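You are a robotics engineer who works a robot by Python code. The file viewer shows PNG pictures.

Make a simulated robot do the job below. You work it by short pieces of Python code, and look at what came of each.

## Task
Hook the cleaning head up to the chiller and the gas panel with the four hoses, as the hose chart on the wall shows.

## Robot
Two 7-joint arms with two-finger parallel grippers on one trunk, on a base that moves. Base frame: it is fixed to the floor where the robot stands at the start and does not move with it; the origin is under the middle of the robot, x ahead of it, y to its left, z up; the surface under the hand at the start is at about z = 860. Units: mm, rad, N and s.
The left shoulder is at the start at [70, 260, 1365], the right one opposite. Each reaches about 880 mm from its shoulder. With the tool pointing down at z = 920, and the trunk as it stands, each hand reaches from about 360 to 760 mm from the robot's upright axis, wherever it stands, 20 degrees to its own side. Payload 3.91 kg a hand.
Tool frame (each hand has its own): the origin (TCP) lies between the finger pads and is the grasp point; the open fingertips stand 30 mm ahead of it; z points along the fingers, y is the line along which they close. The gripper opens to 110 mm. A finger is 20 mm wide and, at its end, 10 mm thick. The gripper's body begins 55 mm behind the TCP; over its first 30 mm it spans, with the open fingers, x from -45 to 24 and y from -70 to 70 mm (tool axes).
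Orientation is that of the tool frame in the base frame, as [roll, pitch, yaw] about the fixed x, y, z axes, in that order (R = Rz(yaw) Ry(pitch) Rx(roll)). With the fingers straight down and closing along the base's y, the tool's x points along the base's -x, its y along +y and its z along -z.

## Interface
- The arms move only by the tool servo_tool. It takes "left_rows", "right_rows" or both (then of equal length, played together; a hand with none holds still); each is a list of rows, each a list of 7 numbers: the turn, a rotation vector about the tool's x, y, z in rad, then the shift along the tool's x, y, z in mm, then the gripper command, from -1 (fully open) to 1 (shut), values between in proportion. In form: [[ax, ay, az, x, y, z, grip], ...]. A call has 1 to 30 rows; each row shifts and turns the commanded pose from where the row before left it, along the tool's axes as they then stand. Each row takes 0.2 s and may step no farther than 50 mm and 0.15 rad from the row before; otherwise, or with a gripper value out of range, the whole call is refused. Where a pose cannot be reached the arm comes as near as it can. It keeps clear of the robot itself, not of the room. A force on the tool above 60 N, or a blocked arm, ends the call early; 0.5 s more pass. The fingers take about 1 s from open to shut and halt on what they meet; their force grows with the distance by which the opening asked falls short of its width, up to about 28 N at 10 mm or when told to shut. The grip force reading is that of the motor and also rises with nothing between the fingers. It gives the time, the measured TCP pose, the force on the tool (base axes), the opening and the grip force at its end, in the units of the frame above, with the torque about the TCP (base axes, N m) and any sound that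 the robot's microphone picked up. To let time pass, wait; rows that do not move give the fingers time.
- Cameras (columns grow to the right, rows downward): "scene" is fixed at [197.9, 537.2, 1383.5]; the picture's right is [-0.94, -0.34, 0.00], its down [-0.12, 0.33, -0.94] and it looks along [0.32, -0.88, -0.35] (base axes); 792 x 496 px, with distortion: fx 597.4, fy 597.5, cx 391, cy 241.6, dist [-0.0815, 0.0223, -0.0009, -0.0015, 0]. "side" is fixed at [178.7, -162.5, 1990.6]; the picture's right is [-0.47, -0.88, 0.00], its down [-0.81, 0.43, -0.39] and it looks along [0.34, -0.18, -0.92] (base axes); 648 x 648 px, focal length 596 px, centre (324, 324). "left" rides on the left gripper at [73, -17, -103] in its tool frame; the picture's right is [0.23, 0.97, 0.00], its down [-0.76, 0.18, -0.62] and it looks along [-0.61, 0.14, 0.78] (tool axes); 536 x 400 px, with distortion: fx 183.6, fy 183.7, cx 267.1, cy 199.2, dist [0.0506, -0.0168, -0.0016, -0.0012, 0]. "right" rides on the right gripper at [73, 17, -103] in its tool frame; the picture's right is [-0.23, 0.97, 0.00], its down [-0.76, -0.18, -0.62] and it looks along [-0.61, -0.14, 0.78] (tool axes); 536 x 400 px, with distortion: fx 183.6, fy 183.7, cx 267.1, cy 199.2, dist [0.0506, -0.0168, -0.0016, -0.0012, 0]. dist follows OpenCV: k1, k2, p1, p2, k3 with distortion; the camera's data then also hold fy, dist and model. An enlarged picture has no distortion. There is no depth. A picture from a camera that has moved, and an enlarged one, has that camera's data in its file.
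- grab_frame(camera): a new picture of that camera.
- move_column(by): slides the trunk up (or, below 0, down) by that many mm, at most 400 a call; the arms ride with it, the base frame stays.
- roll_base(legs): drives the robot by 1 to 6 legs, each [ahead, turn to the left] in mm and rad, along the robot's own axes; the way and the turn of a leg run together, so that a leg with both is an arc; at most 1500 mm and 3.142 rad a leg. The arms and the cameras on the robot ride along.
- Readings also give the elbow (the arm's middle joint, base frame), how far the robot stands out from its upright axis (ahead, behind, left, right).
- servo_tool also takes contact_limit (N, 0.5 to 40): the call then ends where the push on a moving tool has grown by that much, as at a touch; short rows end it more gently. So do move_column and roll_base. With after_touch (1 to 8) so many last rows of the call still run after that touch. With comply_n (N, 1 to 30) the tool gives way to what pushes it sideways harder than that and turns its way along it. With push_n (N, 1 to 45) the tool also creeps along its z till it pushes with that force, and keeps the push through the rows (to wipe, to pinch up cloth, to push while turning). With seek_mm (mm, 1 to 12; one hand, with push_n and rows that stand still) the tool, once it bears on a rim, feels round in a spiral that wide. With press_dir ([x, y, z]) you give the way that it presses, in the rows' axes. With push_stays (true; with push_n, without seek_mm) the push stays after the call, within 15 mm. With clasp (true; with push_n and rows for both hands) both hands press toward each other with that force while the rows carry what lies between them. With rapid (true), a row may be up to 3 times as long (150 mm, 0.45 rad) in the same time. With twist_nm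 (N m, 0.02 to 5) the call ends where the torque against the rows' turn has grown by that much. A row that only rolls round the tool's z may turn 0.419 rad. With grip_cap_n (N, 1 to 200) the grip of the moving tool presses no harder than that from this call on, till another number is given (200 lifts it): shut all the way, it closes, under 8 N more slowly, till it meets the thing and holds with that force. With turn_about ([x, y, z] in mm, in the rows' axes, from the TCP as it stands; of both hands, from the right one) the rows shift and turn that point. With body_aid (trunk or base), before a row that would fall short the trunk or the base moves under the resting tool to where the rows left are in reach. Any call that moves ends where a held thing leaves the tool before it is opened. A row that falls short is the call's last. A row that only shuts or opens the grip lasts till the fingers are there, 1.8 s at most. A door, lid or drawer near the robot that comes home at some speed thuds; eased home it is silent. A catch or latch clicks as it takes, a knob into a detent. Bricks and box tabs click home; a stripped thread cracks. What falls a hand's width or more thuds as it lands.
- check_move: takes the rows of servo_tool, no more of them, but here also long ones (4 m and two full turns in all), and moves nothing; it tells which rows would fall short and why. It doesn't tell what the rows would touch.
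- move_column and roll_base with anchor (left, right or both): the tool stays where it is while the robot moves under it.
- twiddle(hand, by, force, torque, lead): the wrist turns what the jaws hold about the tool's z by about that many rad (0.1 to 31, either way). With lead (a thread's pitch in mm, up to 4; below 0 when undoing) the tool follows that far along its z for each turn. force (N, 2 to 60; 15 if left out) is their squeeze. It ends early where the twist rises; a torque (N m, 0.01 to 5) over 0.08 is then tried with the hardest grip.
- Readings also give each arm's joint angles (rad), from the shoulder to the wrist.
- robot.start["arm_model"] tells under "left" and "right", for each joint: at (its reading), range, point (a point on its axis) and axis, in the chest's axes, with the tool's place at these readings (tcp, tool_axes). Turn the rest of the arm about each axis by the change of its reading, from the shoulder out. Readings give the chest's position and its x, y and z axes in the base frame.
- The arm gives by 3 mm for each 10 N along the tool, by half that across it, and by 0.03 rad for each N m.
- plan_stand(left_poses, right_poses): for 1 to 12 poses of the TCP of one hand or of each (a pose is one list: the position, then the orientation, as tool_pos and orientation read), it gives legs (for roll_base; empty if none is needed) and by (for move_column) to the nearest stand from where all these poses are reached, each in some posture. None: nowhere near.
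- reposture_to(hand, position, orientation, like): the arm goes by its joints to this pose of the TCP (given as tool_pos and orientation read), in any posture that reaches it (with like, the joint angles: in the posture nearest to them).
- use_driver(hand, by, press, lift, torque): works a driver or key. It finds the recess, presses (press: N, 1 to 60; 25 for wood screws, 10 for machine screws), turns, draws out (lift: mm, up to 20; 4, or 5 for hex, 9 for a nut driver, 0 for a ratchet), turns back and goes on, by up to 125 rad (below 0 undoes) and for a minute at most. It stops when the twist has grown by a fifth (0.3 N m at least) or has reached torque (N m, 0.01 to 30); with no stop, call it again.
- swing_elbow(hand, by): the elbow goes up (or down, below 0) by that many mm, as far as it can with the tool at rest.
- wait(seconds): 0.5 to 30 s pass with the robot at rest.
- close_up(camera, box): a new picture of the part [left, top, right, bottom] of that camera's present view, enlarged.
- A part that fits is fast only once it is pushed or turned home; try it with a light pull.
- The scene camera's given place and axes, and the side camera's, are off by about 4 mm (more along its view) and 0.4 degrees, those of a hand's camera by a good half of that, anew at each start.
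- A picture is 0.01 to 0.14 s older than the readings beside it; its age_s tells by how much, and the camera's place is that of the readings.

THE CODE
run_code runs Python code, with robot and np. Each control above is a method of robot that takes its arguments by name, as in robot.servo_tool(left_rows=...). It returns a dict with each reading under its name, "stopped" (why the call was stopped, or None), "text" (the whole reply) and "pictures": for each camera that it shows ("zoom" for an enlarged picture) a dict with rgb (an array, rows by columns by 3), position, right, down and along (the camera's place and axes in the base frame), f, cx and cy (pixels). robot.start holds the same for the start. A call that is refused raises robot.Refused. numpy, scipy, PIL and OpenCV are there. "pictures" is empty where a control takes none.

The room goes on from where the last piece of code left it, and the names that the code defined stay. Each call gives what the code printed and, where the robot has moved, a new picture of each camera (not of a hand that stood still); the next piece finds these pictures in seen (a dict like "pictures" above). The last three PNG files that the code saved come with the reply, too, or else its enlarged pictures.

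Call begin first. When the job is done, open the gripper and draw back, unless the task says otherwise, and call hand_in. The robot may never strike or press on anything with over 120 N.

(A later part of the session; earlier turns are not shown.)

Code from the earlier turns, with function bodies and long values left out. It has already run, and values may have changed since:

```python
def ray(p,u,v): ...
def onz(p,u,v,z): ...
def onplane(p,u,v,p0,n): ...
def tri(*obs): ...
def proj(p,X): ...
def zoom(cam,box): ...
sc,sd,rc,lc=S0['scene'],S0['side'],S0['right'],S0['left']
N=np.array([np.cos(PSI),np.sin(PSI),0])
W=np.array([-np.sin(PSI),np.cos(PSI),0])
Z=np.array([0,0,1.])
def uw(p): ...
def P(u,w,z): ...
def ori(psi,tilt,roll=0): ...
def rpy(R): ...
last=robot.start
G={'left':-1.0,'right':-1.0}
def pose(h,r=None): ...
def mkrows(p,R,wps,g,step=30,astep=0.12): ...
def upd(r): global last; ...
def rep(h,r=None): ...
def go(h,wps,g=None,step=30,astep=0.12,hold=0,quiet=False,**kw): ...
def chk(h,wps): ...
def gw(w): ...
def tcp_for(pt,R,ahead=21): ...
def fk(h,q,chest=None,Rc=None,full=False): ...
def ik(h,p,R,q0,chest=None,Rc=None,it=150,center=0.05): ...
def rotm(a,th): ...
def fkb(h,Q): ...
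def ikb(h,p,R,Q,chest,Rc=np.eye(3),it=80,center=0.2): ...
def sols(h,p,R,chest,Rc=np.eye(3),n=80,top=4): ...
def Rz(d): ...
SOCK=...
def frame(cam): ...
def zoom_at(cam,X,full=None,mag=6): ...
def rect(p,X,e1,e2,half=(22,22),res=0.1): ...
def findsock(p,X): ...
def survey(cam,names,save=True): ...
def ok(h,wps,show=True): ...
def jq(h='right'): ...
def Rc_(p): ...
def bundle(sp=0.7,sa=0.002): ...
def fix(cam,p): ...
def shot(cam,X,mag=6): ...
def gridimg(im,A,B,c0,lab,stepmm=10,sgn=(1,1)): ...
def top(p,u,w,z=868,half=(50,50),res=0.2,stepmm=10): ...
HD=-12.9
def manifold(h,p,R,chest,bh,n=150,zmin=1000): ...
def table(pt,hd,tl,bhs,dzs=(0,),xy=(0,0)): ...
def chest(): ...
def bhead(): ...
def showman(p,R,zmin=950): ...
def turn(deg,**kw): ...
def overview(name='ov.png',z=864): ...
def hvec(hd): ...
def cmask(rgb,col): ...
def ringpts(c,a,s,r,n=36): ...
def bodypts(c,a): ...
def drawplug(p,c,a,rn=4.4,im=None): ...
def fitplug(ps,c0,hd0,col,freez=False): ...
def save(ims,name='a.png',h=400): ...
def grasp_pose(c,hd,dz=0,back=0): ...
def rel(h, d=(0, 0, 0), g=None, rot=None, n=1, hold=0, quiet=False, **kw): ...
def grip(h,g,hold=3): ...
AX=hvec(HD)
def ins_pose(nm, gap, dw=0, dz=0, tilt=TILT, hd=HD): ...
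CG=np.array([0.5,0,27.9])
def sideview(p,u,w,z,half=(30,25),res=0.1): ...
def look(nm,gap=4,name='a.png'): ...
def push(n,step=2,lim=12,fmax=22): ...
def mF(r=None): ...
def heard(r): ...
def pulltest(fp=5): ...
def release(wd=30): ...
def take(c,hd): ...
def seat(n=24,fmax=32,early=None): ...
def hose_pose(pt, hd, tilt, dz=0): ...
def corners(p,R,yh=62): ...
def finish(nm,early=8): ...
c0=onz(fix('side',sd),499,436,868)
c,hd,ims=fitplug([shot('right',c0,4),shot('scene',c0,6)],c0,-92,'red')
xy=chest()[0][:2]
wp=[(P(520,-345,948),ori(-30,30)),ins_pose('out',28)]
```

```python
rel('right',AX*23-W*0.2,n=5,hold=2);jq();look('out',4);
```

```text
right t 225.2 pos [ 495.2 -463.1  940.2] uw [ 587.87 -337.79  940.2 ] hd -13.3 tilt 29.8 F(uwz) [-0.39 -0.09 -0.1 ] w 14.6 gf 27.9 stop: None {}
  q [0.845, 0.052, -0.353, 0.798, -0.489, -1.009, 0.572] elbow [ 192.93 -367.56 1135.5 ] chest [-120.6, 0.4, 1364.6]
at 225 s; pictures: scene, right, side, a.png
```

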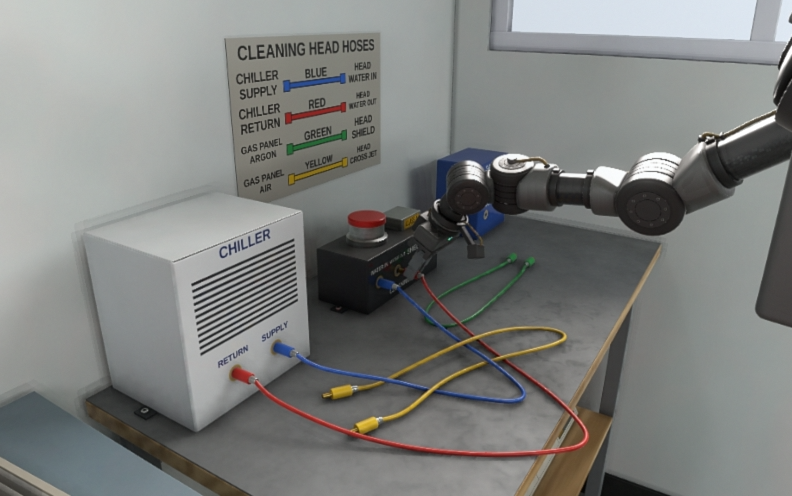

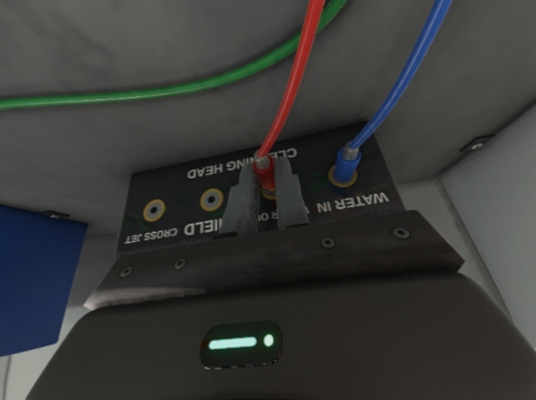

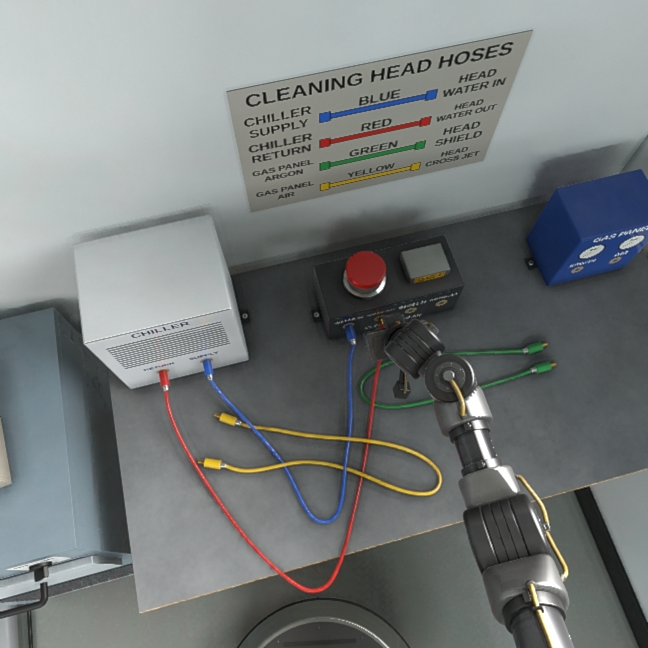

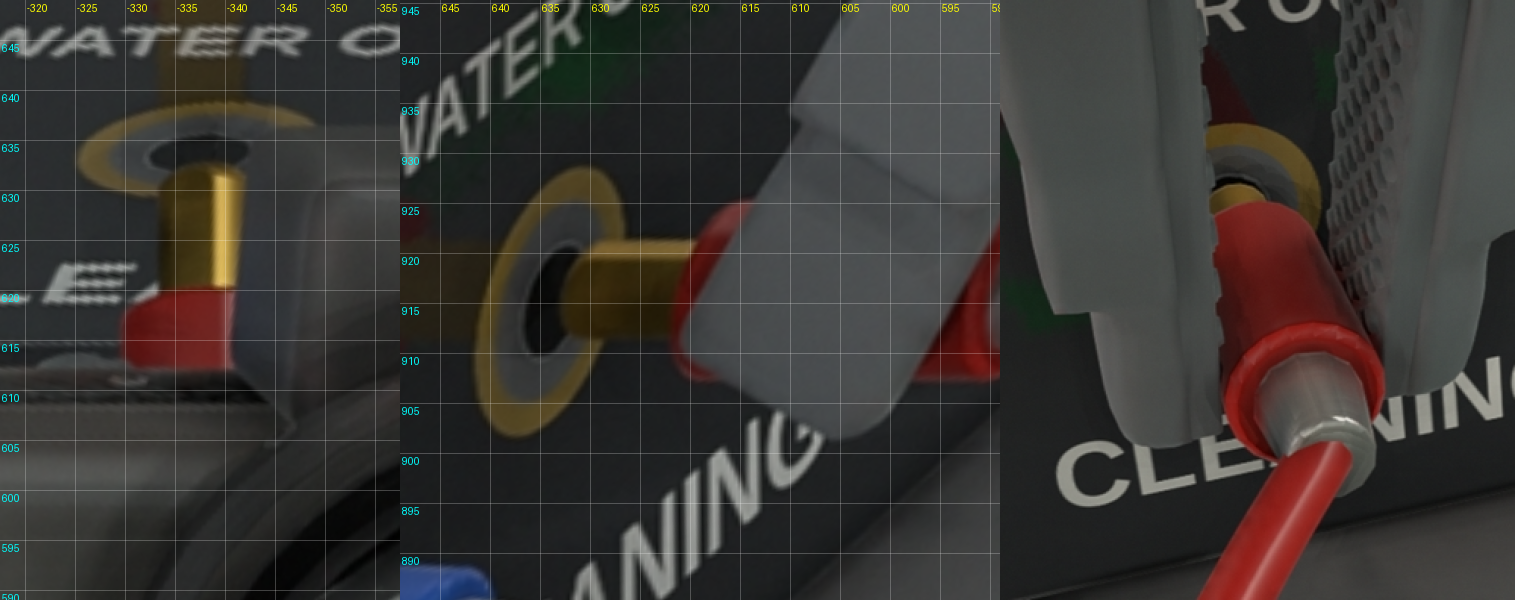

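```python
rel('right',W*0.4-Z*0.9,hold=2);print(finish('out',7));jq()
```

```text
right t 226.0 pos [ 495.8 -464.1  936.6] uw [ 588.68 -338.62  936.6 ] hd -13.3 tilt 29.8 F(uwz) [ 0.62 -0.47 -1.1 ] w 14.6 gf 27.8 stop: None {}
 0.6 [ 589.22 -336.54  937.9 ] F [-0.36  0.01 -0.45] w 14.6 []
 3.7 [ 592.35 -338.07  938.6 ] F [-0.69  0.26 -0.28] w 14.6 []
 4.3 [ 593.01 -337.4   939.3 ] F [-3.82 -0.77  1.04] w 14.6 []
 6.3 [ 594.97 -338.28  937.8 ] F [-4.27 -0.5   1.34] w 14.6 []
 10.1 [ 598.81 -337.17  937.9 ] F [-4.45 -0.23  1.05] w 14.6 []
 9.9 [ 598.56 -338.26  939.6 ] F [-5.45  0.43  0.17] w 14.6 []
 10.9 [ 599.6  -338.32  938.3 ] F [-7.98  0.9   0.6 ] w 14.6 []
 11.1 [ 599.74 -338.49  939.8 ] F [-11.35  -0.12   2.22] w 14.6 []
 12.9 [ 601.57 -337.55  939.5 ] F [-15.24  -0.59   2.37] w 14.6 []
 17.1 [ 605.78 -338.41  939.5 ] F [-12.57  -0.15   2.6 ] w 14.6 ['heard: snap']
 pull [ 605.71 -338.53  939.3 ] [-5.46  0.24  0.25] []
 pull [ 605.59 -338.46  939.2 ] [-1.71 -0.21 -0.48] []
 pull [ 605.51 -338.58  939.  ] [ 2.23 -0.99 -0.12] []
 pull [ 605.42 -338.6   939.  ] [ 4.1  -2.44  0.1 ] []
 pull [ 605.54 -338.26  937.9 ] [ 6.25 -1.19 -0.76] []
 rest [ 1.7  -1.83  0.21]
right t 244.9 pos [ 512.3 -465.   939.2] uw [ 604.95 -335.73  939.2 ] hd -13.0 tilt 30.1 F(uwz) [-1.13  0.45  0.  ] w 29.7 gf 0.1 stop: None {}
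right t 246.3 pos [ 486.2 -462.3  983.1] uw [ 578.92 -339.06  983.1 ] hd -13.0 tilt 30.1 F(uwz) [ 0.65 -0.16 -0.8 ] w 29.7 gf 0.1 stop: None {}
right t 247.1 pos [ 467.3 -457.6 1003.4] uw [ 559.45 -338.8  1003.4 ] hd -13.0 tilt 30.2 F(uwz) [ 0.74 -0.54  0.2 ] w 29.7 gf 0.1 stop: None {}
True
  q [0.764, 0.044, -0.162, 1.14, -0.717, -1.297, 0.665] elbow [ 174.35 -364.11 1113.8 ] chest [-122.8, -0.1, 1364.3]
at 247 s; pictures: scene, right, side, b.png
```

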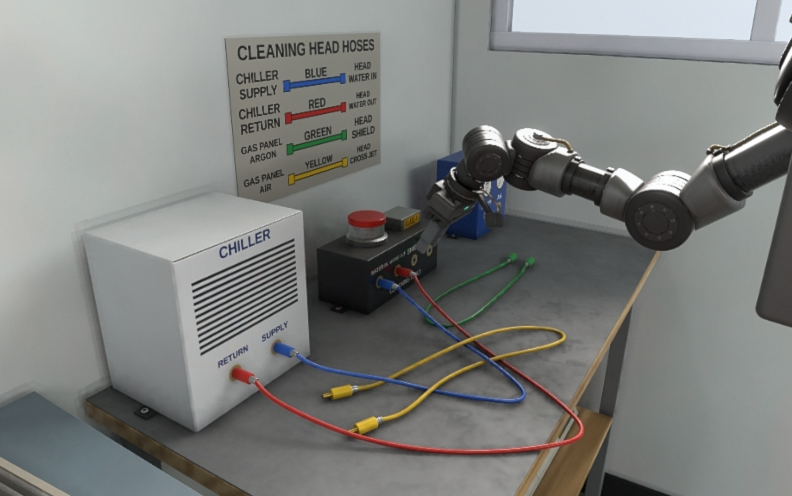

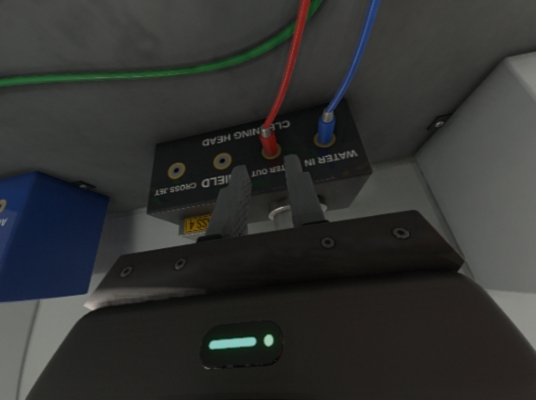

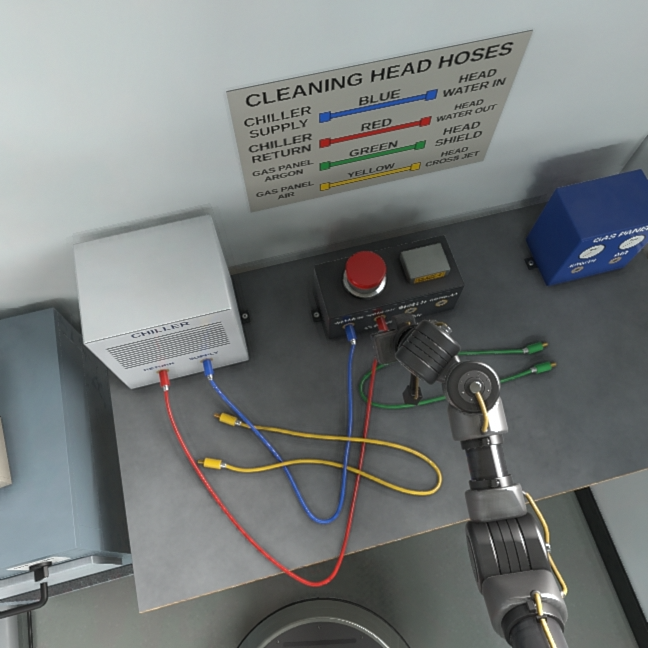

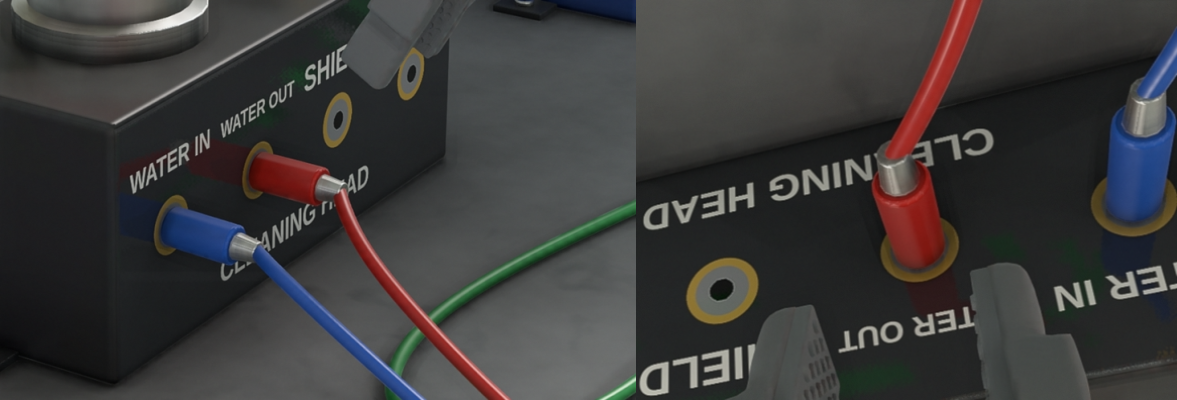

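```python
sdf=fix('side',sd);scf=fix('scene',sc)
for uv in ((592,490),(648,600),(578,492),(635,610)): print(uv,uw(onz(sdf,*uv,0)),uw(onz(sdf,*uv,90)))
print('table far corner',uw(onz(scf,662,243,860)),'leg',uw(onplane(scf,625,330,N*260,N)),'shelf',uw(onplane(scf,610,420,N*245,N)))
qL=np.array([0.65,0.2,-0.6,1.3,-0.2,-1.4,1.0])
def best(pt,hd,base,dz=0,tl=30,bhs=range(-80,31,10)):
    R=ori(hd,tl);out=[]
    for bh in bhs:
        Q,err,mg,pts=ikb('right',tcp_for(pt,R,28),R,qL[None],P(*base,1364+dz),Rz(bh),it=25,center=0.1)
        if err[0]<2 and mg[0]>0.2: out.append('%d:%.2f/%d'%(bh,mg[0],pts[0,3,2]))
    return ' '.join(out)
for base in ((-100,-300),(-60,-300),(-100,-400)):
    print(base)
    for nm,pt,hd in (('g1',P(512,-631,868),-101),('g2',P(469,-630,868),-103),('ar',P(622,-757,915),HD),('air',P(622,-842,915),HD),('sh',P(620,-401,915),HD),('cj',P(620,-465,915),HD)):
        print('  ',nm,best(pt,hd,base))
```

```text
(592, 490) [  238.45 -1018.92     0.  ] [ 237.2  -978.03   90.  ]
(648, 600) [ -103.52 -1046.99     0.  ] [  -89.31 -1004.82    90.  ]
(578, 492) [ 244.05 -972.4     0.  ] [ 242.54 -933.62   90.  ]
(635, 610) [-118.7 -996.6    0. ] [-103.8  -956.71   90.  ]
table far corner [ 236.37 -949.44  860.  ] leg [ 260.   -743.8   703.53] shelf [ 245.   -653.12  512.68]
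(-100, -300)
   g1 -20:0.36/1104 -10:0.23/1076
   g2 -30:0.30/1111 -20:0.22/1079
   ar -20:0.62/1155 -10:0.69/1109 0:0.56/1081 10:0.50/1060 20:0.54/1053 30:0.49/1056
   air -20:0.25/1204 -10:0.61/1155 0:0.60/1121 10:0.54/1098 20:0.59/1087 30:0.59/1088
   sh -20:0.29/1133 -10:0.47/1088 0:0.60/1056 10:0.57/1031 20:0.52/1011 30:0.50/998
   cj -20:0.39/1117 -10:0.54/1077 0:0.63/1047 10:0.58/1023 20:0.53/1006 30:0.49/997
(-60, -300)
   g1 -30:0.31/1110 -20:0.23/1079
   g2 -30:0.23/1083
   ar -30:0.56/1165 -20:0.70/1112 -10:0.56/1079 0:0.44/1055 10:0.42/1045 20:0.45/1047 30:0.40/1050
   air -20:0.61/1156 -10:0.58/1115 0:0.47/1088 10:0.44/1073 20:0.55/1070 30:0.47/1075
   sh -20:0.34/1095 -10:0.49/1061 0:0.57/1035 10:0.51/1015 20:0.48/999 30:0.47/989
   cj -30:0.25/1126 -20:0.42/1083 -10:0.54/1051 0:0.58/1025 10:0.52/1006 20:0.48/994 30:0.38/990
(-100, -400)
   g1 -20:0.27/1120
   g2 
   ar -30:0.38/1190 -20:0.60/1122 -10:0.71/1083 0:0.62/1055 10:0.56/1035 20:0.53/1029 30:0.46/1033
   air -20:0.67/1148 -10:0.69/1104 0:0.56/1076 10:0.50/1056 20:0.55/1049 30:0.48/1052
   sh -10:0.33/1119 0:0.50/1080 10:0.57/1052 20:0.51/1030 30:0.47/1013
   cj -20:0.23/1146 -10:0.43/1097 0:0.57/1063 10:0.57/1037 20:0.52/1017 30:0.49/1002
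at 247 s; pictures: none, as the robot has not moved
```

```python
def RP(x,y,z):
    c=chest()[0];return np.array([c[0],c[1],0])+Rz(bhead())@np.array([x,y,z],float)
wp=[(RP(620,-220,1050),ori(bhead(),55)),(RP(520,-260,1080),ori(bhead(),75))]
if ok('right',wp):
    go('right',wp,step=20,astep=0.08);jq();print(last['stands out'])
    turn(-99);rep('right');rep('left');print(last['stands out'])
```

```text
right t 250.4 pos [ 240.9 -454.2 1080.8] uw [ 338.25 -387.19 1080.8 ] hd -24.9 tilt 74.7 F(uwz) [-0.11  0.9  -1.1 ] w 29.7 gf 0.0 stop: None {}
  q [0.38, 0.714, -1.194, 2.258, 1.222, -0.881, 0.091] elbow [ -27.44 -543.83 1084.6 ] chest [-120.2, 0.7, 1365.0]
[551.0, 284.0, 752.0, 561.0]
turn None [-121.4, -1.1, -1.73] -99.0
right t 255.2 pos [-460.3 -470.2 1079.4] uw [-340.77 -562.89 1079.4 ] hd -99.4 tilt 74.8 F(uwz) [ 0.35 -0.64 -0.4 ] w 29.7 gf 0.1 stop: None {}
left t 255.2 pos [ 539.1 -305.  1288.9] uw [ 594.5  -173.84 1288.9 ] hd -43.8 tilt 0.1 F(uwz) [ 1.36 -0.09  0.9 ] w 109.9 gf 0.0 stop: None {}
[550.0, 284.0, 751.0, 561.0]
at 255 s; pictures: scene, right, left, side
```

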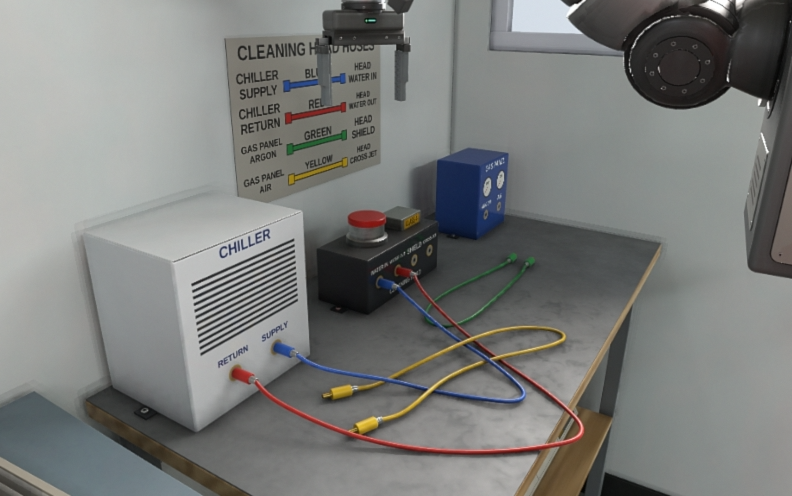

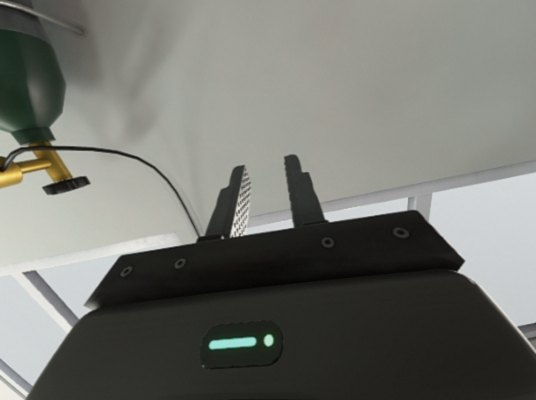

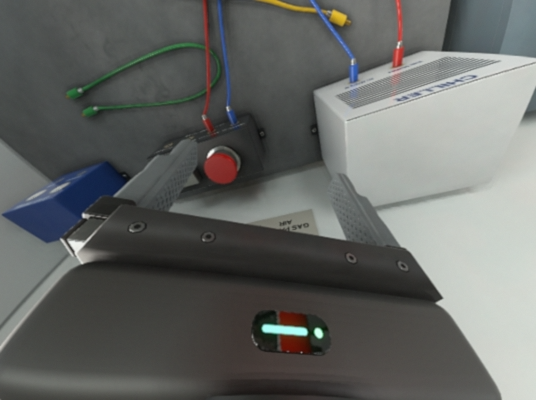

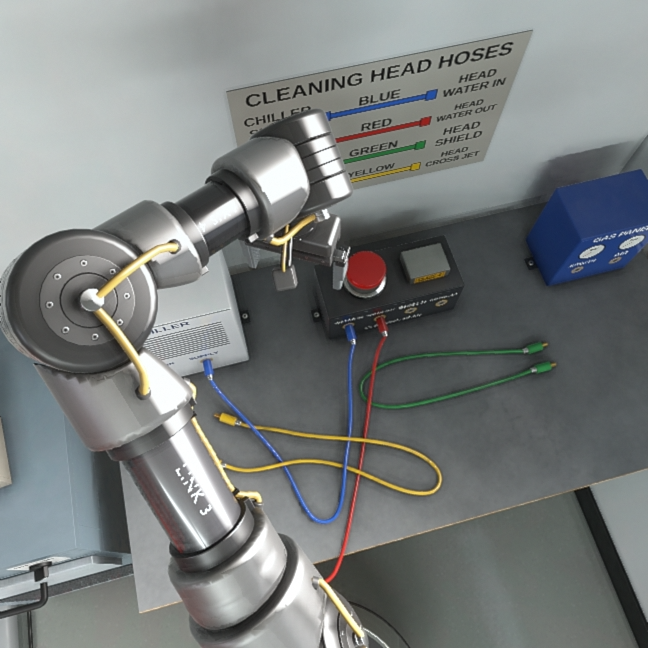

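```python
f1=fix('right',frame('right'))
o,d=ray(f1,45,150);print(uw(o),uw(d))
r=upd(robot.roll_base(legs=[[80,0]]));upd(robot.wait(seconds=1));rep('right')
f2=fix('right',frame('right'))
save([f1['rgb'],f2['rgb']],h=800)
```

```text
[-331.36 -445.83 1036.41] [-0.75 -0.66 -0.07]
right t 257.9 pos [-473.8 -549.3 1080.5] uw [-335.85 -642.98 1080.5 ] hd -99.2 tilt 74.6 F(uwz) [0.78 0.59 0.  ] w 29.7 gf 0.0 stop: None {}
at 258 s; pictures: scene, right, left, side
```

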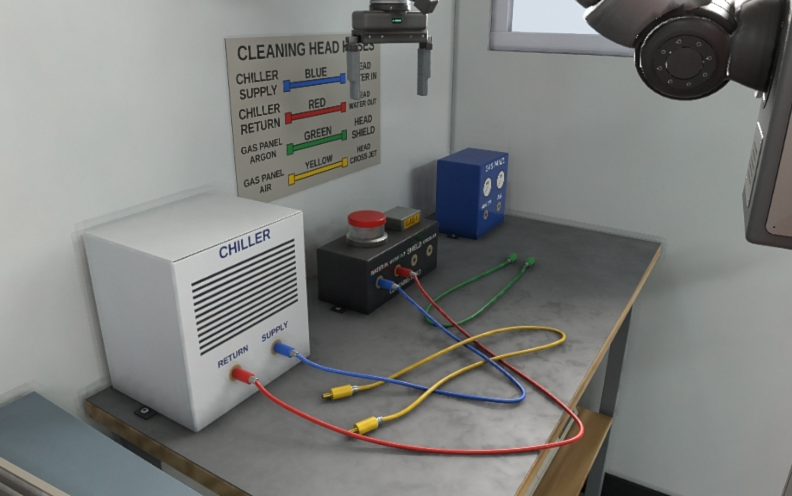

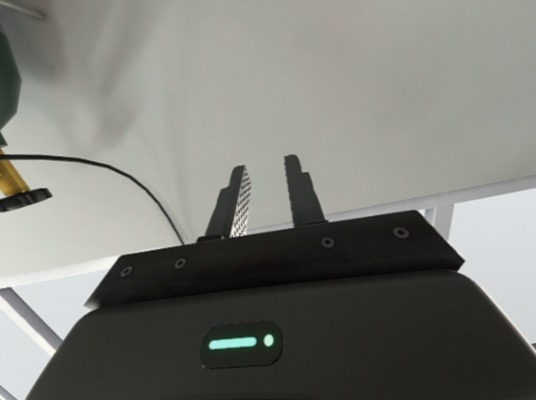

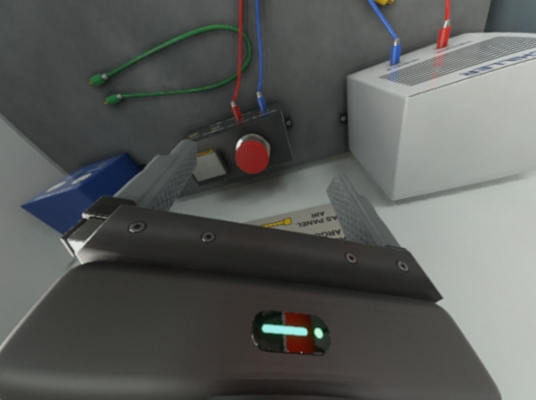

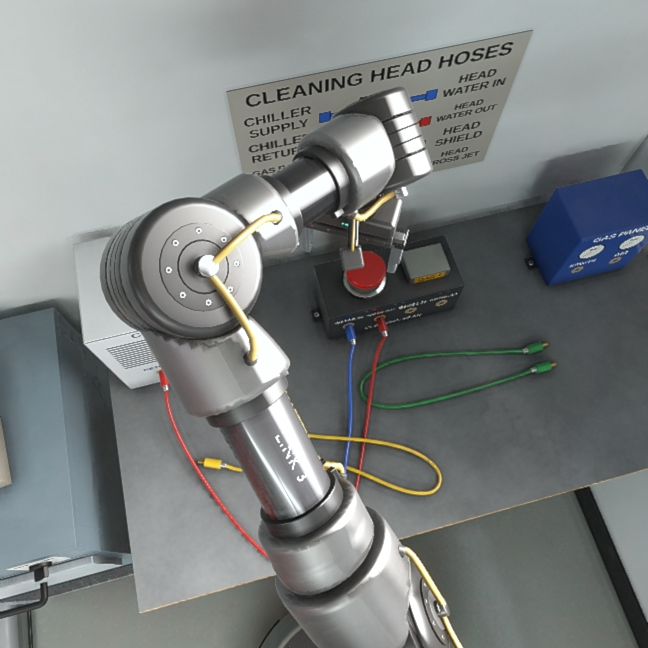

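```python
for nm,a,b in (('knob right end',(89,181),(52,193)),('shoulder edge',(65,90),(21,88)),('sill/mullion',(432,192),(454,203)),('rail end',(80,30),(42,20))):
    X,e=tri((f1,*a),(f2,*b));print(nm,uw(X),e)
jq();print(last['robot x, y, heading'],uw(chest()[0]))
```

```text
knob right end [-771.3  -882.79 1075.87] [0.35 0.35]
shoulder edge [-732.81 -910.81  891.2 ] [2.14 2.14]
sill/mullion [ 125.1  -988.63 1348.73] [1.52 1.52]
rail end [-688.34 -976.21  777.51] [4.09 4.09]
  q [0.379, 0.712, -1.192, 2.257, 1.222, -0.88, 0.089] elbow [-585.11 -332.6  1082.3 ] chest [-133.3, -78.8, 1365.1]
[-134.6, -78.2, -1.727] [-111.78 -107.16 1365.1 ]
at 258 s; pictures: none, as the robot has not moved
```

```python
r=upd(robot.roll_base(legs=[[175,0]]));print(r['stopped']);rep('right')
turn(-22);rep('right');jq();print(uw(chest()[0]))
overview()
```

```text
None
right t 260.1 pos [-500.2 -716.9 1081.6] uw [-323.28 -812.18 1081.6 ] hd -99.4 tilt 74.8 F(uwz) [ 0.06 -0.7   0.6 ] w 29.7 gf 0.0 stop: None {}
turn None [-160.7, -247.4, -0.366] -20.9
right t 265.0 pos [ 231.2 -675.6 1079.5] uw [ 379.37 -604.96 1079.5 ] hd -21.2 tilt 74.7 F(uwz) [-0.26  0.25 -0.2 ] w 29.7 gf 0.0 stop: None {}
  q [0.379, 0.712, -1.19, 2.257, 1.22, -0.881, 0.089] elbow [  28.62 -782.85 1082.8 ] chest [-160.0, -247.9, 1364.9]
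[ -99.16 -277.89 1364.9 ]
at 265 s; pictures: scene, right, left, side, ov.png
```

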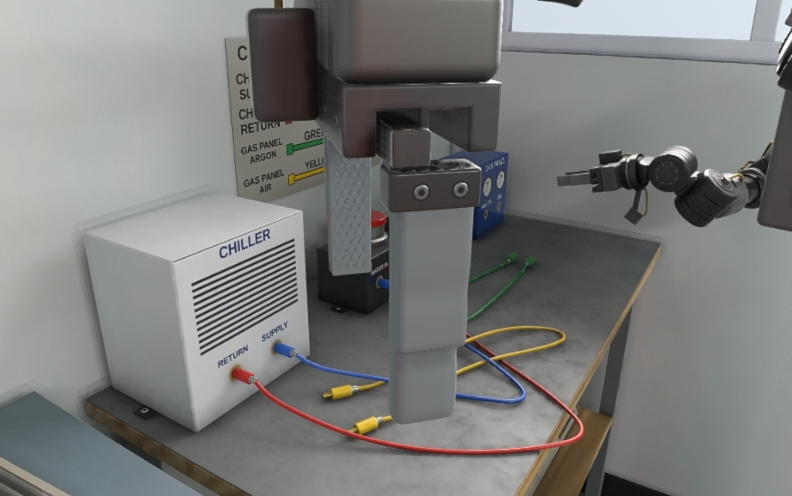

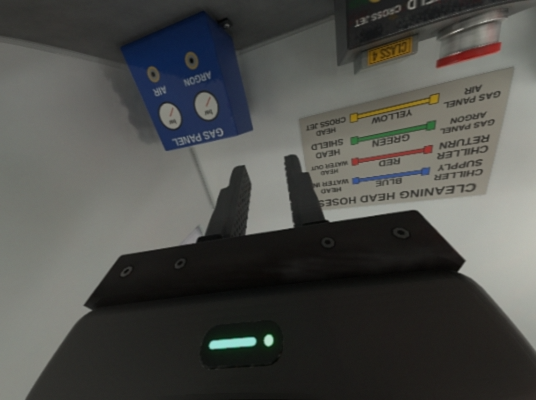

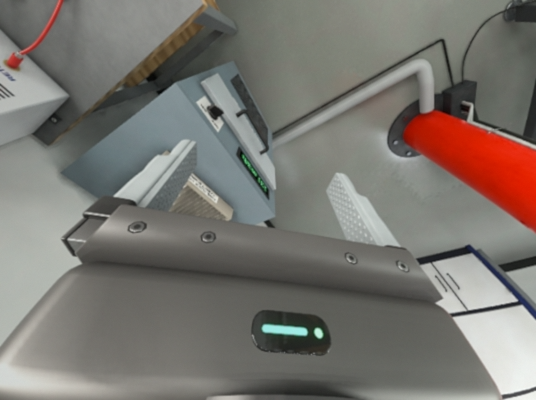

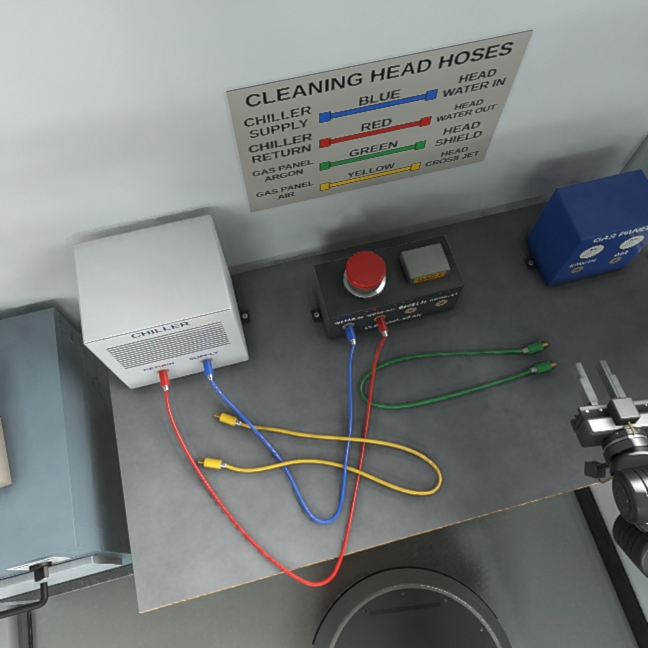

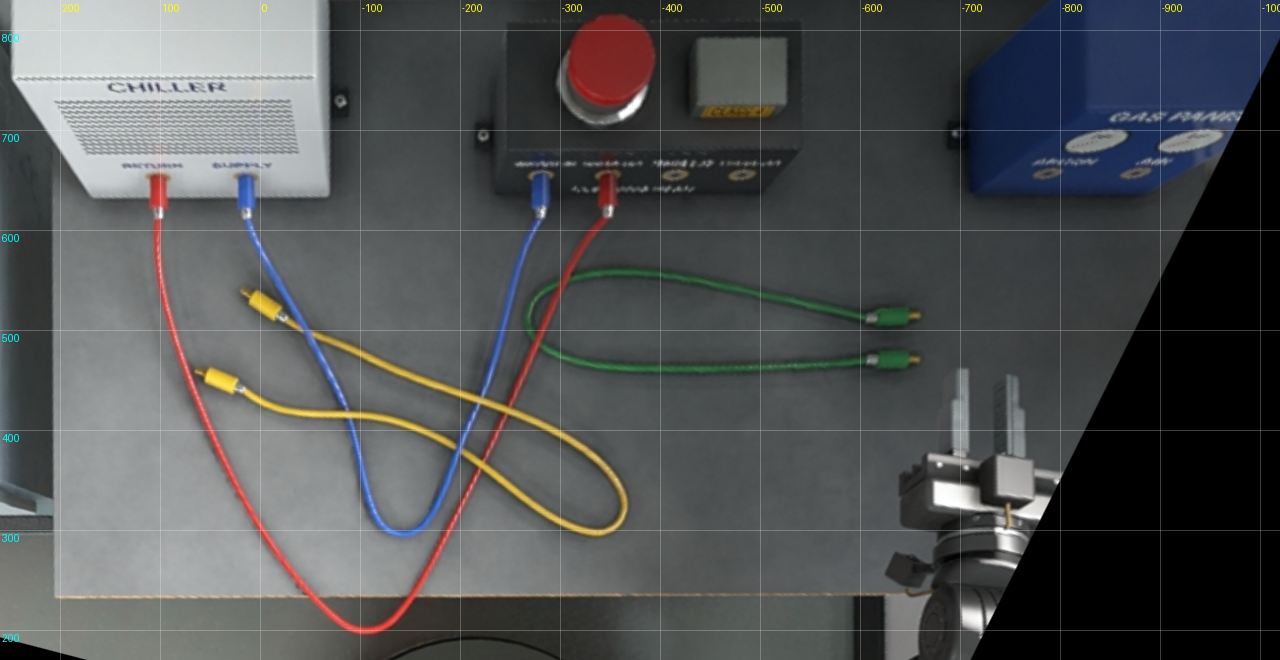

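```python
wp=[(RP(80,700,1280),ori(bhead()+70,0)),(RP(-60,680,1270),ori(bhead()+88,0))]
if ok('left',wp): go('left',wp)
def safe_go(wps,step=15,astep=0.08,chunk=4,**kw):
    p,R=pose('right');rows=mkrows(p,R,wps,G['right'],step,astep)
    for i in range(0,len(rows),chunk):
        r=upd(robot.servo_tool(right_rows=rows[i:i+chunk],**kw));e=uw(np.array(r['right_elbow']))
        if r['stopped'] or heard(r) or e[1]<-850 or e[2]<985: print('HALT',heard(r),e);rep('right');jq();return False
    rep('right');jq();return True
wp=[(P(470,-560,1050),ori(-21,55)),(P(500,-600,1020),ori(-25,40))]
if ok('right',wp): safe_go(wp)
def check_socks(names):
    full=frame('right')
    for nm in names:
        z=zoom_at('right',SOCK[nm],full,5)
        if z is None: continue
        s=findsock(fix('right',z),SOCK[nm])
        if s: print(nm,uw(s['X']),'vs',uw(SOCK[nm]),'r %.2f rms %.2f n %d'%(s['rad'],s['rms'],s['n']))
check_socks(['sh','cj','ar','air'])
```

```text
left hand would fall short: row 6 (row 6: joint 2, 5 at its end (1 is at the shoulder); short by 29.0 mm and 0.07 rad; another posture of the arm reaches the last pose; with body_aid the robot looks for a place from which the rows are in reach)
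right t 268.9 pos [ 349.8 -699.1 1020.1] uw [ 500.2  -600.75 1020.1 ] hd -25.1 tilt 40.1 F(uwz) [-0.57  0.69  0.3 ] w 29.7 gf 0.0 stop: None {}
  q [0.412, 0.134, -0.161, 1.752, -0.3, -1.452, 0.546] elbow [ 103.03 -613.58 1033.5 ] chest [-159.6, -247.5, 1365.1]
sh [ 634.37 -400.57  915.6 ] vs [ 634.37 -401.33  915.19] r 10.60 rms 0.01 n 72
cj [ 634.66 -464.81  915.53] vs [ 634.66 -465.35  915.07] r 10.62 rms 0.02 n 72
ar [ 636.   -758.18  915.08] vs [ 636.   -757.44  914.46] r 10.48 rms 0.02 n 72
air [ 636.54 -842.81  914.88] vs [ 636.54 -841.67  914.24] r 10.46 rms 0.03 n 72
at 269 s; pictures: scene, right, side, 515_zoom.png, 516_zoom.png, 517_zoom.png
```

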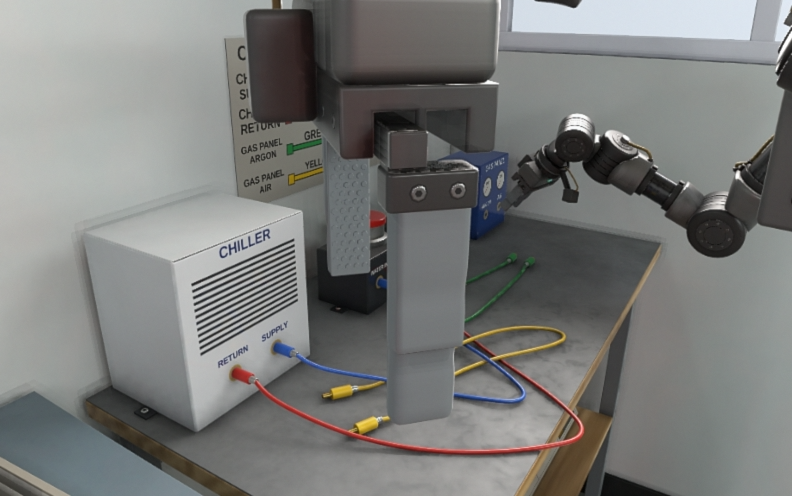

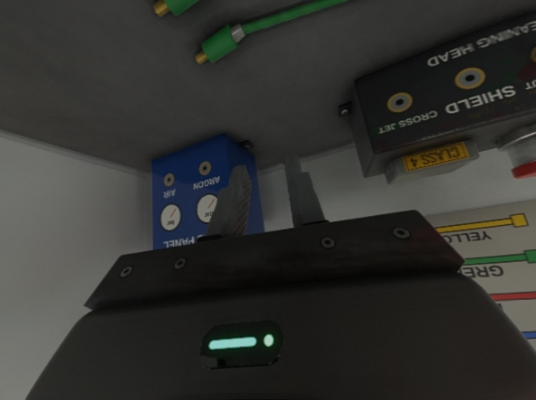

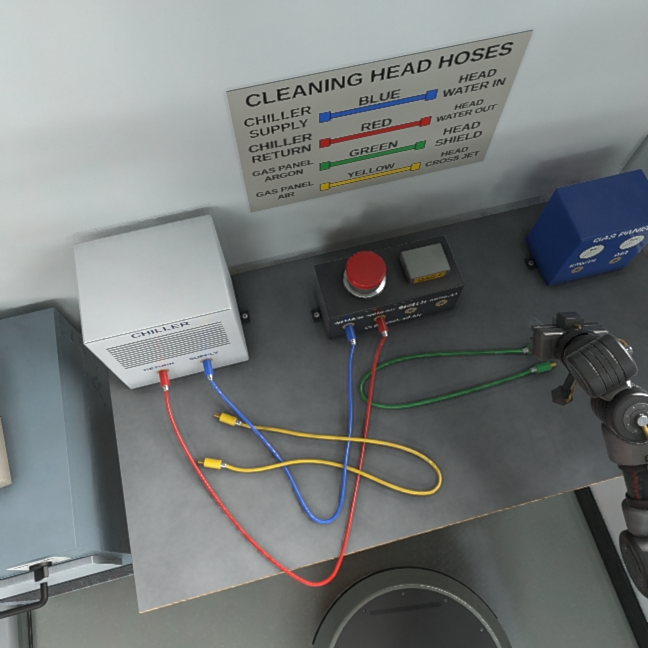

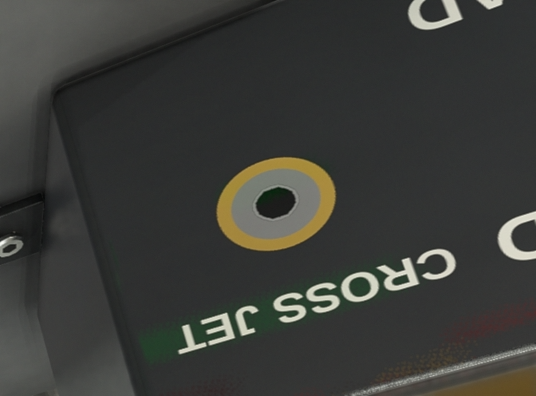

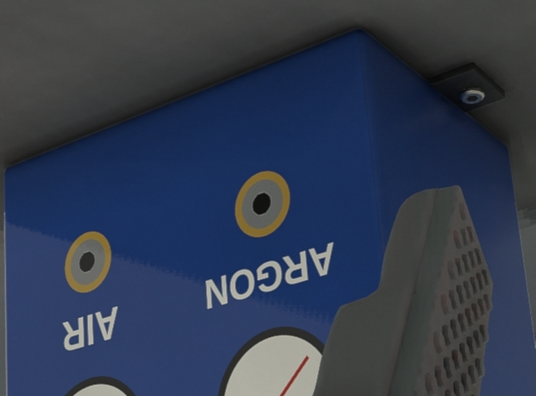

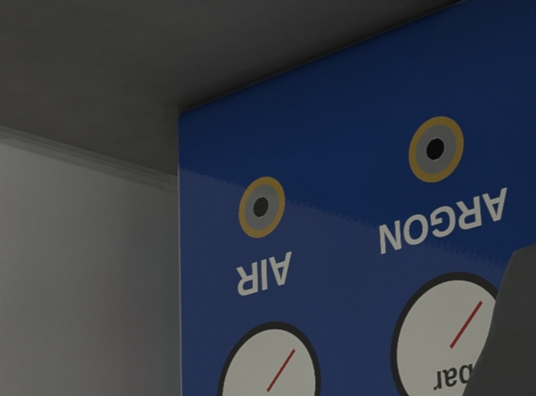

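```python
for wp in ([(RP(80,700,1270),ori(bhead()+70,0)),(RP(-50,690,1200),ori(bhead()+88,0))],[(RP(80,700,1270),ori(bhead()+70,0)),(RP(0,700,1240),ori(bhead()+80,0))]):
    if ok('left',wp): go('left',wp);break
c0=P(469,-629,868)
c,hd,ims=fitplug([shot('right',c0,4)],c0,-103,'green')
c=(c+c0)/2;hd=-96
wp=[(P(480,-600,990),ori(-60,35)),grasp_pose(c,hd,50,15),grasp_pose(c,hd,30,10)]
if ok('right',wp+[grasp_pose(c,hd)]):
    G['right']=gw(32);safe_go(wp);c1,h1,i2=fitplug([shot('right',c,4)],c,-103,'green');save(ims+i2)
```

```text
left t 271.3 pos [  39.4  415.7 1200.2] uw [ -56.57  413.71 1200.2 ] hd 67.2 tilt 0.1 F(uwz) [-0.51 -0.02 -0.5 ] w 109.9 gf 0.0 stop: None {}
Traceback (most recent call last):
  File "code57", line 5, in <module>
    c,hd,ims=fitplug([shot('right',c0,4)],c0,-103,'green')
             ~~~~~~~^^^^^^^^^^^^^^^^^^^^^^^^^^^^^^^^^^^^^^
  File "code23", line 19, in fitplug
    m=cmask(p['rgb'],col);sc_=p['f']/np.linalg.norm(c0-p['position'])
            ~^^^^^^^
TypeError: 'NoneType' object is not subscriptable
at 271 s; pictures: scene, left, side
```

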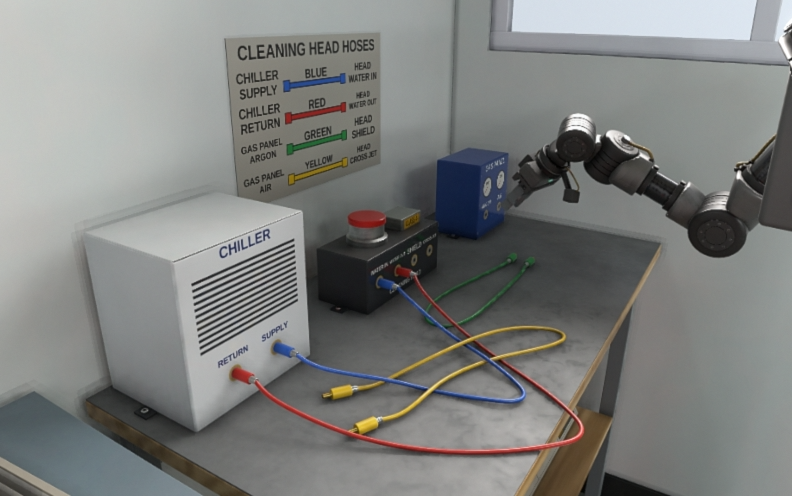

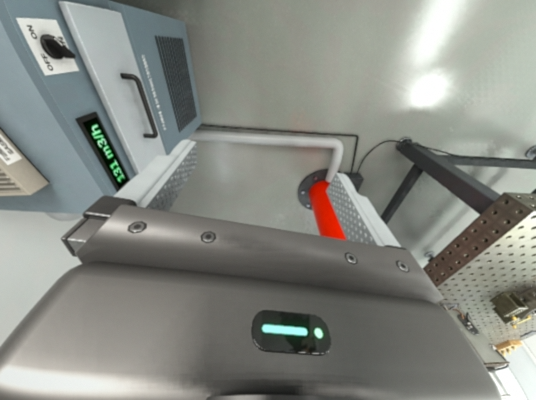

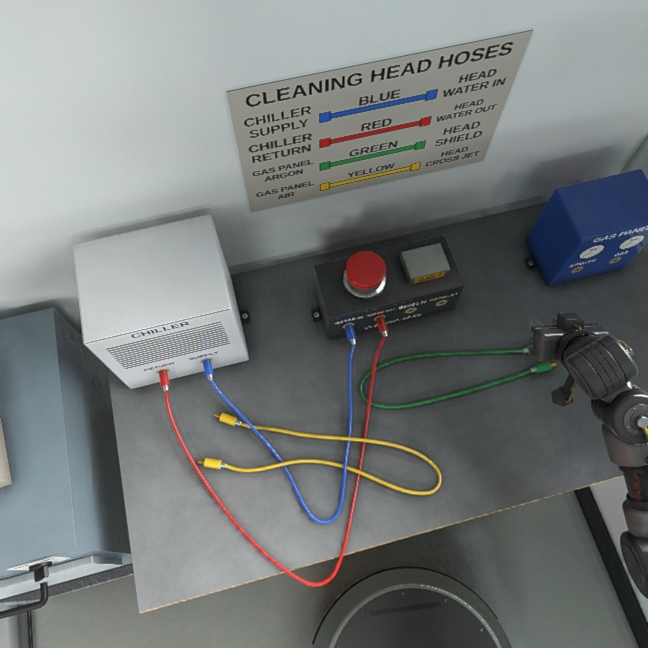

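```python
c=c0;hd=-96
wp=[(P(480,-600,980),ori(-55,35)),grasp_pose(c,hd,45,15),grasp_pose(c,hd,30,10)]
if ok('right',wp+[grasp_pose(c,hd)]):
    G['right']=gw(32);safe_go(wp);c1,h1,i2=fitplug([shot('right',c,4)],c,-103,'green');save(i2)
```

```text
right t 277.2 pos [ 316.7 -694.2  923.5] uw [ 466.85 -603.54  923.5 ] hd -95.9 tilt 29.7 F(uwz) [0.2  0.46 0.2 ] w 31.8 gf 0.0 stop: None {}
  q [0.653, 0.199, -0.785, 1.271, 0.3, -1.838, 1.566] elbow [ 171.36 -630.74 1080.  ] chest [-159.8, -247.9, 1365.1]
fit [ 469.49 -630.46  868.  ] hd -102.1 [] rms 0.70
at 277 s; pictures: scene, right, side, a.png
```

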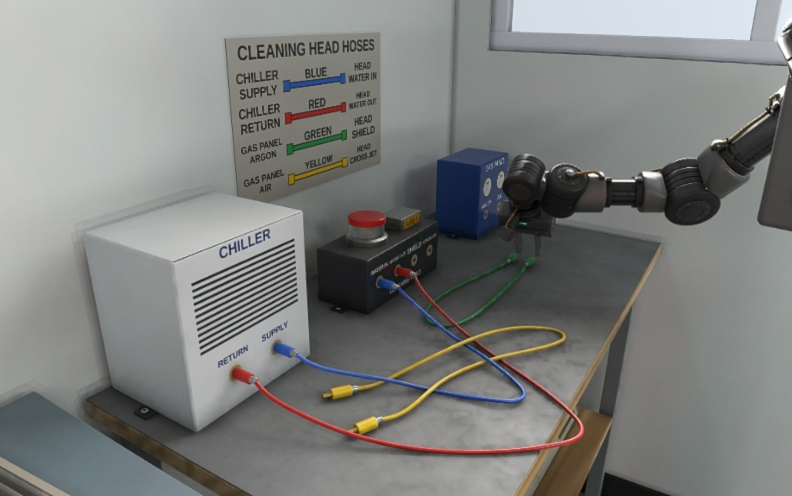

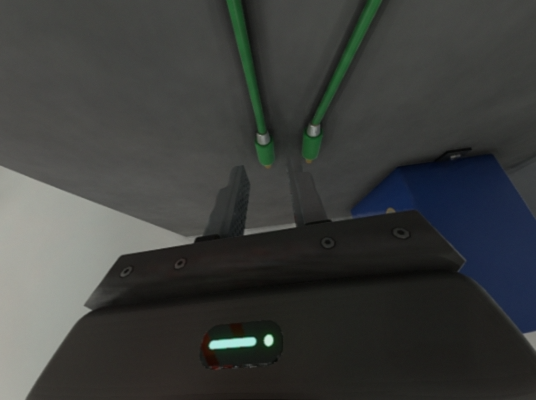

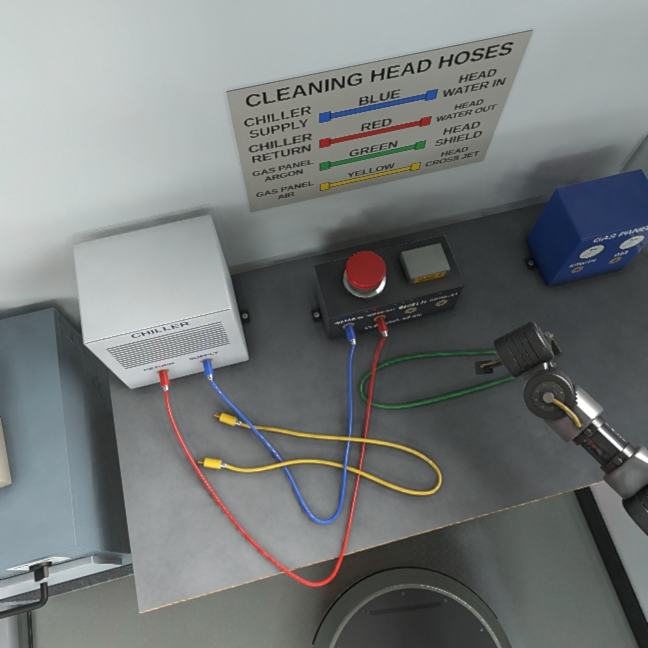

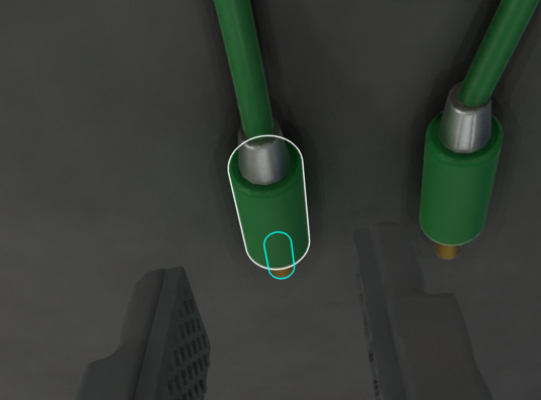

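```python
c=P(469.3,-630,868)
go('right',[grasp_pose(c,hd,15)],step=5,hold=1)
if take(c,hd):
    rel('right',Z*40,n=4)
    wp=[(P(460,-690,945),ori(-60,30)),(P(490,-745,945),ori(-25,30)),ins_pose('ar',40)]
    if ok('right',wp+[ins_pose('ar',-22)]): safe_go(wp,step=10,astep=0.06)
```

```text
right t 278.5 pos [ 313.1 -705.9  908.3] uw [ 466.02 -615.75  908.3 ] hd -95.8 tilt 30.1 F(uwz) [ 0.69  0.57 -0.3 ] w 31.8 gf 0.0 stop: None {}
touch [ 468.31 -615.42  891.5 ] True
  q [0.635, 0.185, -0.777, 1.166, 0.305, -1.73, 1.569] elbow [ 167.03 -622.81 1074.9 ] chest [-160.0, -247.8, 1365.1]
right t 283.2 pos [ 314.7 -707.5  891.3] uw [ 467.94 -616.95  891.3 ] hd -96.4 tilt 30.1 F(uwz) [0.1  0.44 0.1 ] w 14.6 gf 27.8 stop: None {}
right t 284.4 pos [ 315.9 -706.4  931. ] uw [ 468.86 -615.6   931.  ] hd -96.3 tilt 30.1 F(uwz) [ 0.57  0.65 -0.2 ] w 14.6 gf 28.0 stop: None {}
right t 294.3 pos [ 367.  -865.   938.8] uw [ 554.83 -758.34  938.8 ] hd -12.8 tilt 29.6 F(uwz) [ 0.68  0.16 -0.9 ] w 14.6 gf 28.5 stop: None {}
  q [0.674, 0.194, 0.284, 1.009, -0.565, -1.183, 0.091] elbow [ 176.02 -658.5  1095.4 ] chest [-159.5, -248.4, 1365.1]
at 294 s; pictures: scene, right, side
```

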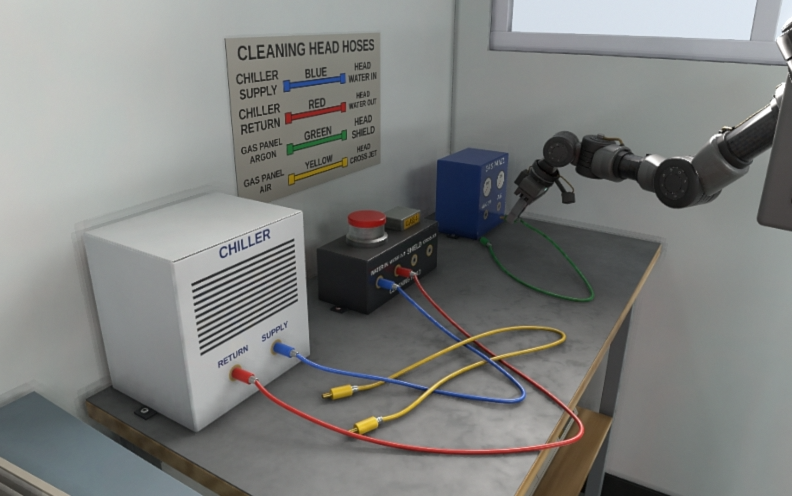

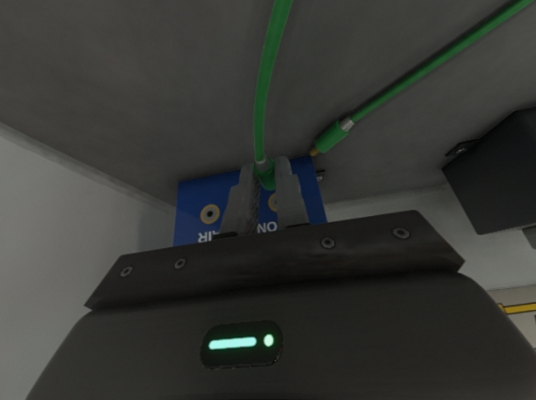

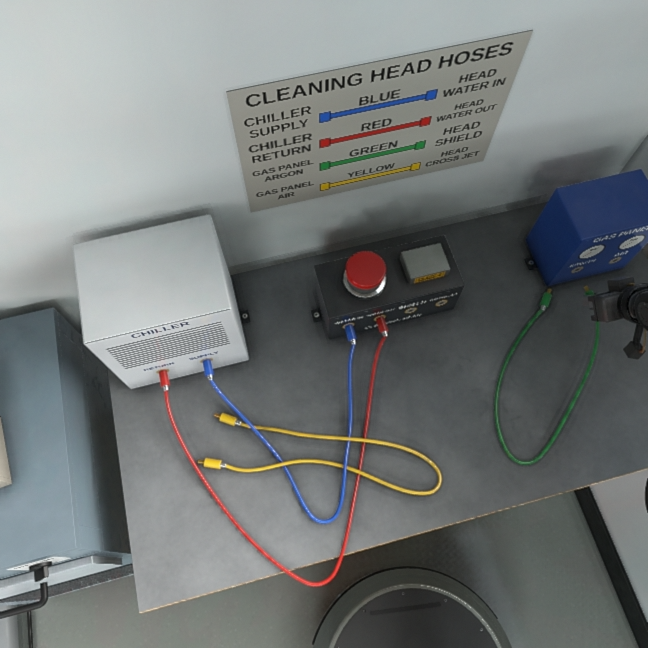

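```python
SOCK['ar']=P(636,-757.9,914.8);SOCK['air']=P(636.5,-842.4,914.6)
rel('right',AX*20,n=4,hold=2);jq();look('ar',18);print(uw(SOCK['ar']))
```

```text
right t 296.3 pos [ 385.5 -868.8  938.4] uw [ 573.71 -757.82  938.4 ] hd -12.8 tilt 29.6 F(uwz) [-1.06  0.16  0.  ] w 14.6 gf 27.3 stop: None {}
  q [0.738, 0.206, 0.229, 0.887, -0.503, -1.122, 0.065] elbow [ 192.59 -665.2  1111.1 ] chest [-159.8, -248.1, 1365.1]
[ 636.  -757.9  914.8]
at 296 s; pictures: scene, right, side, a.png
```

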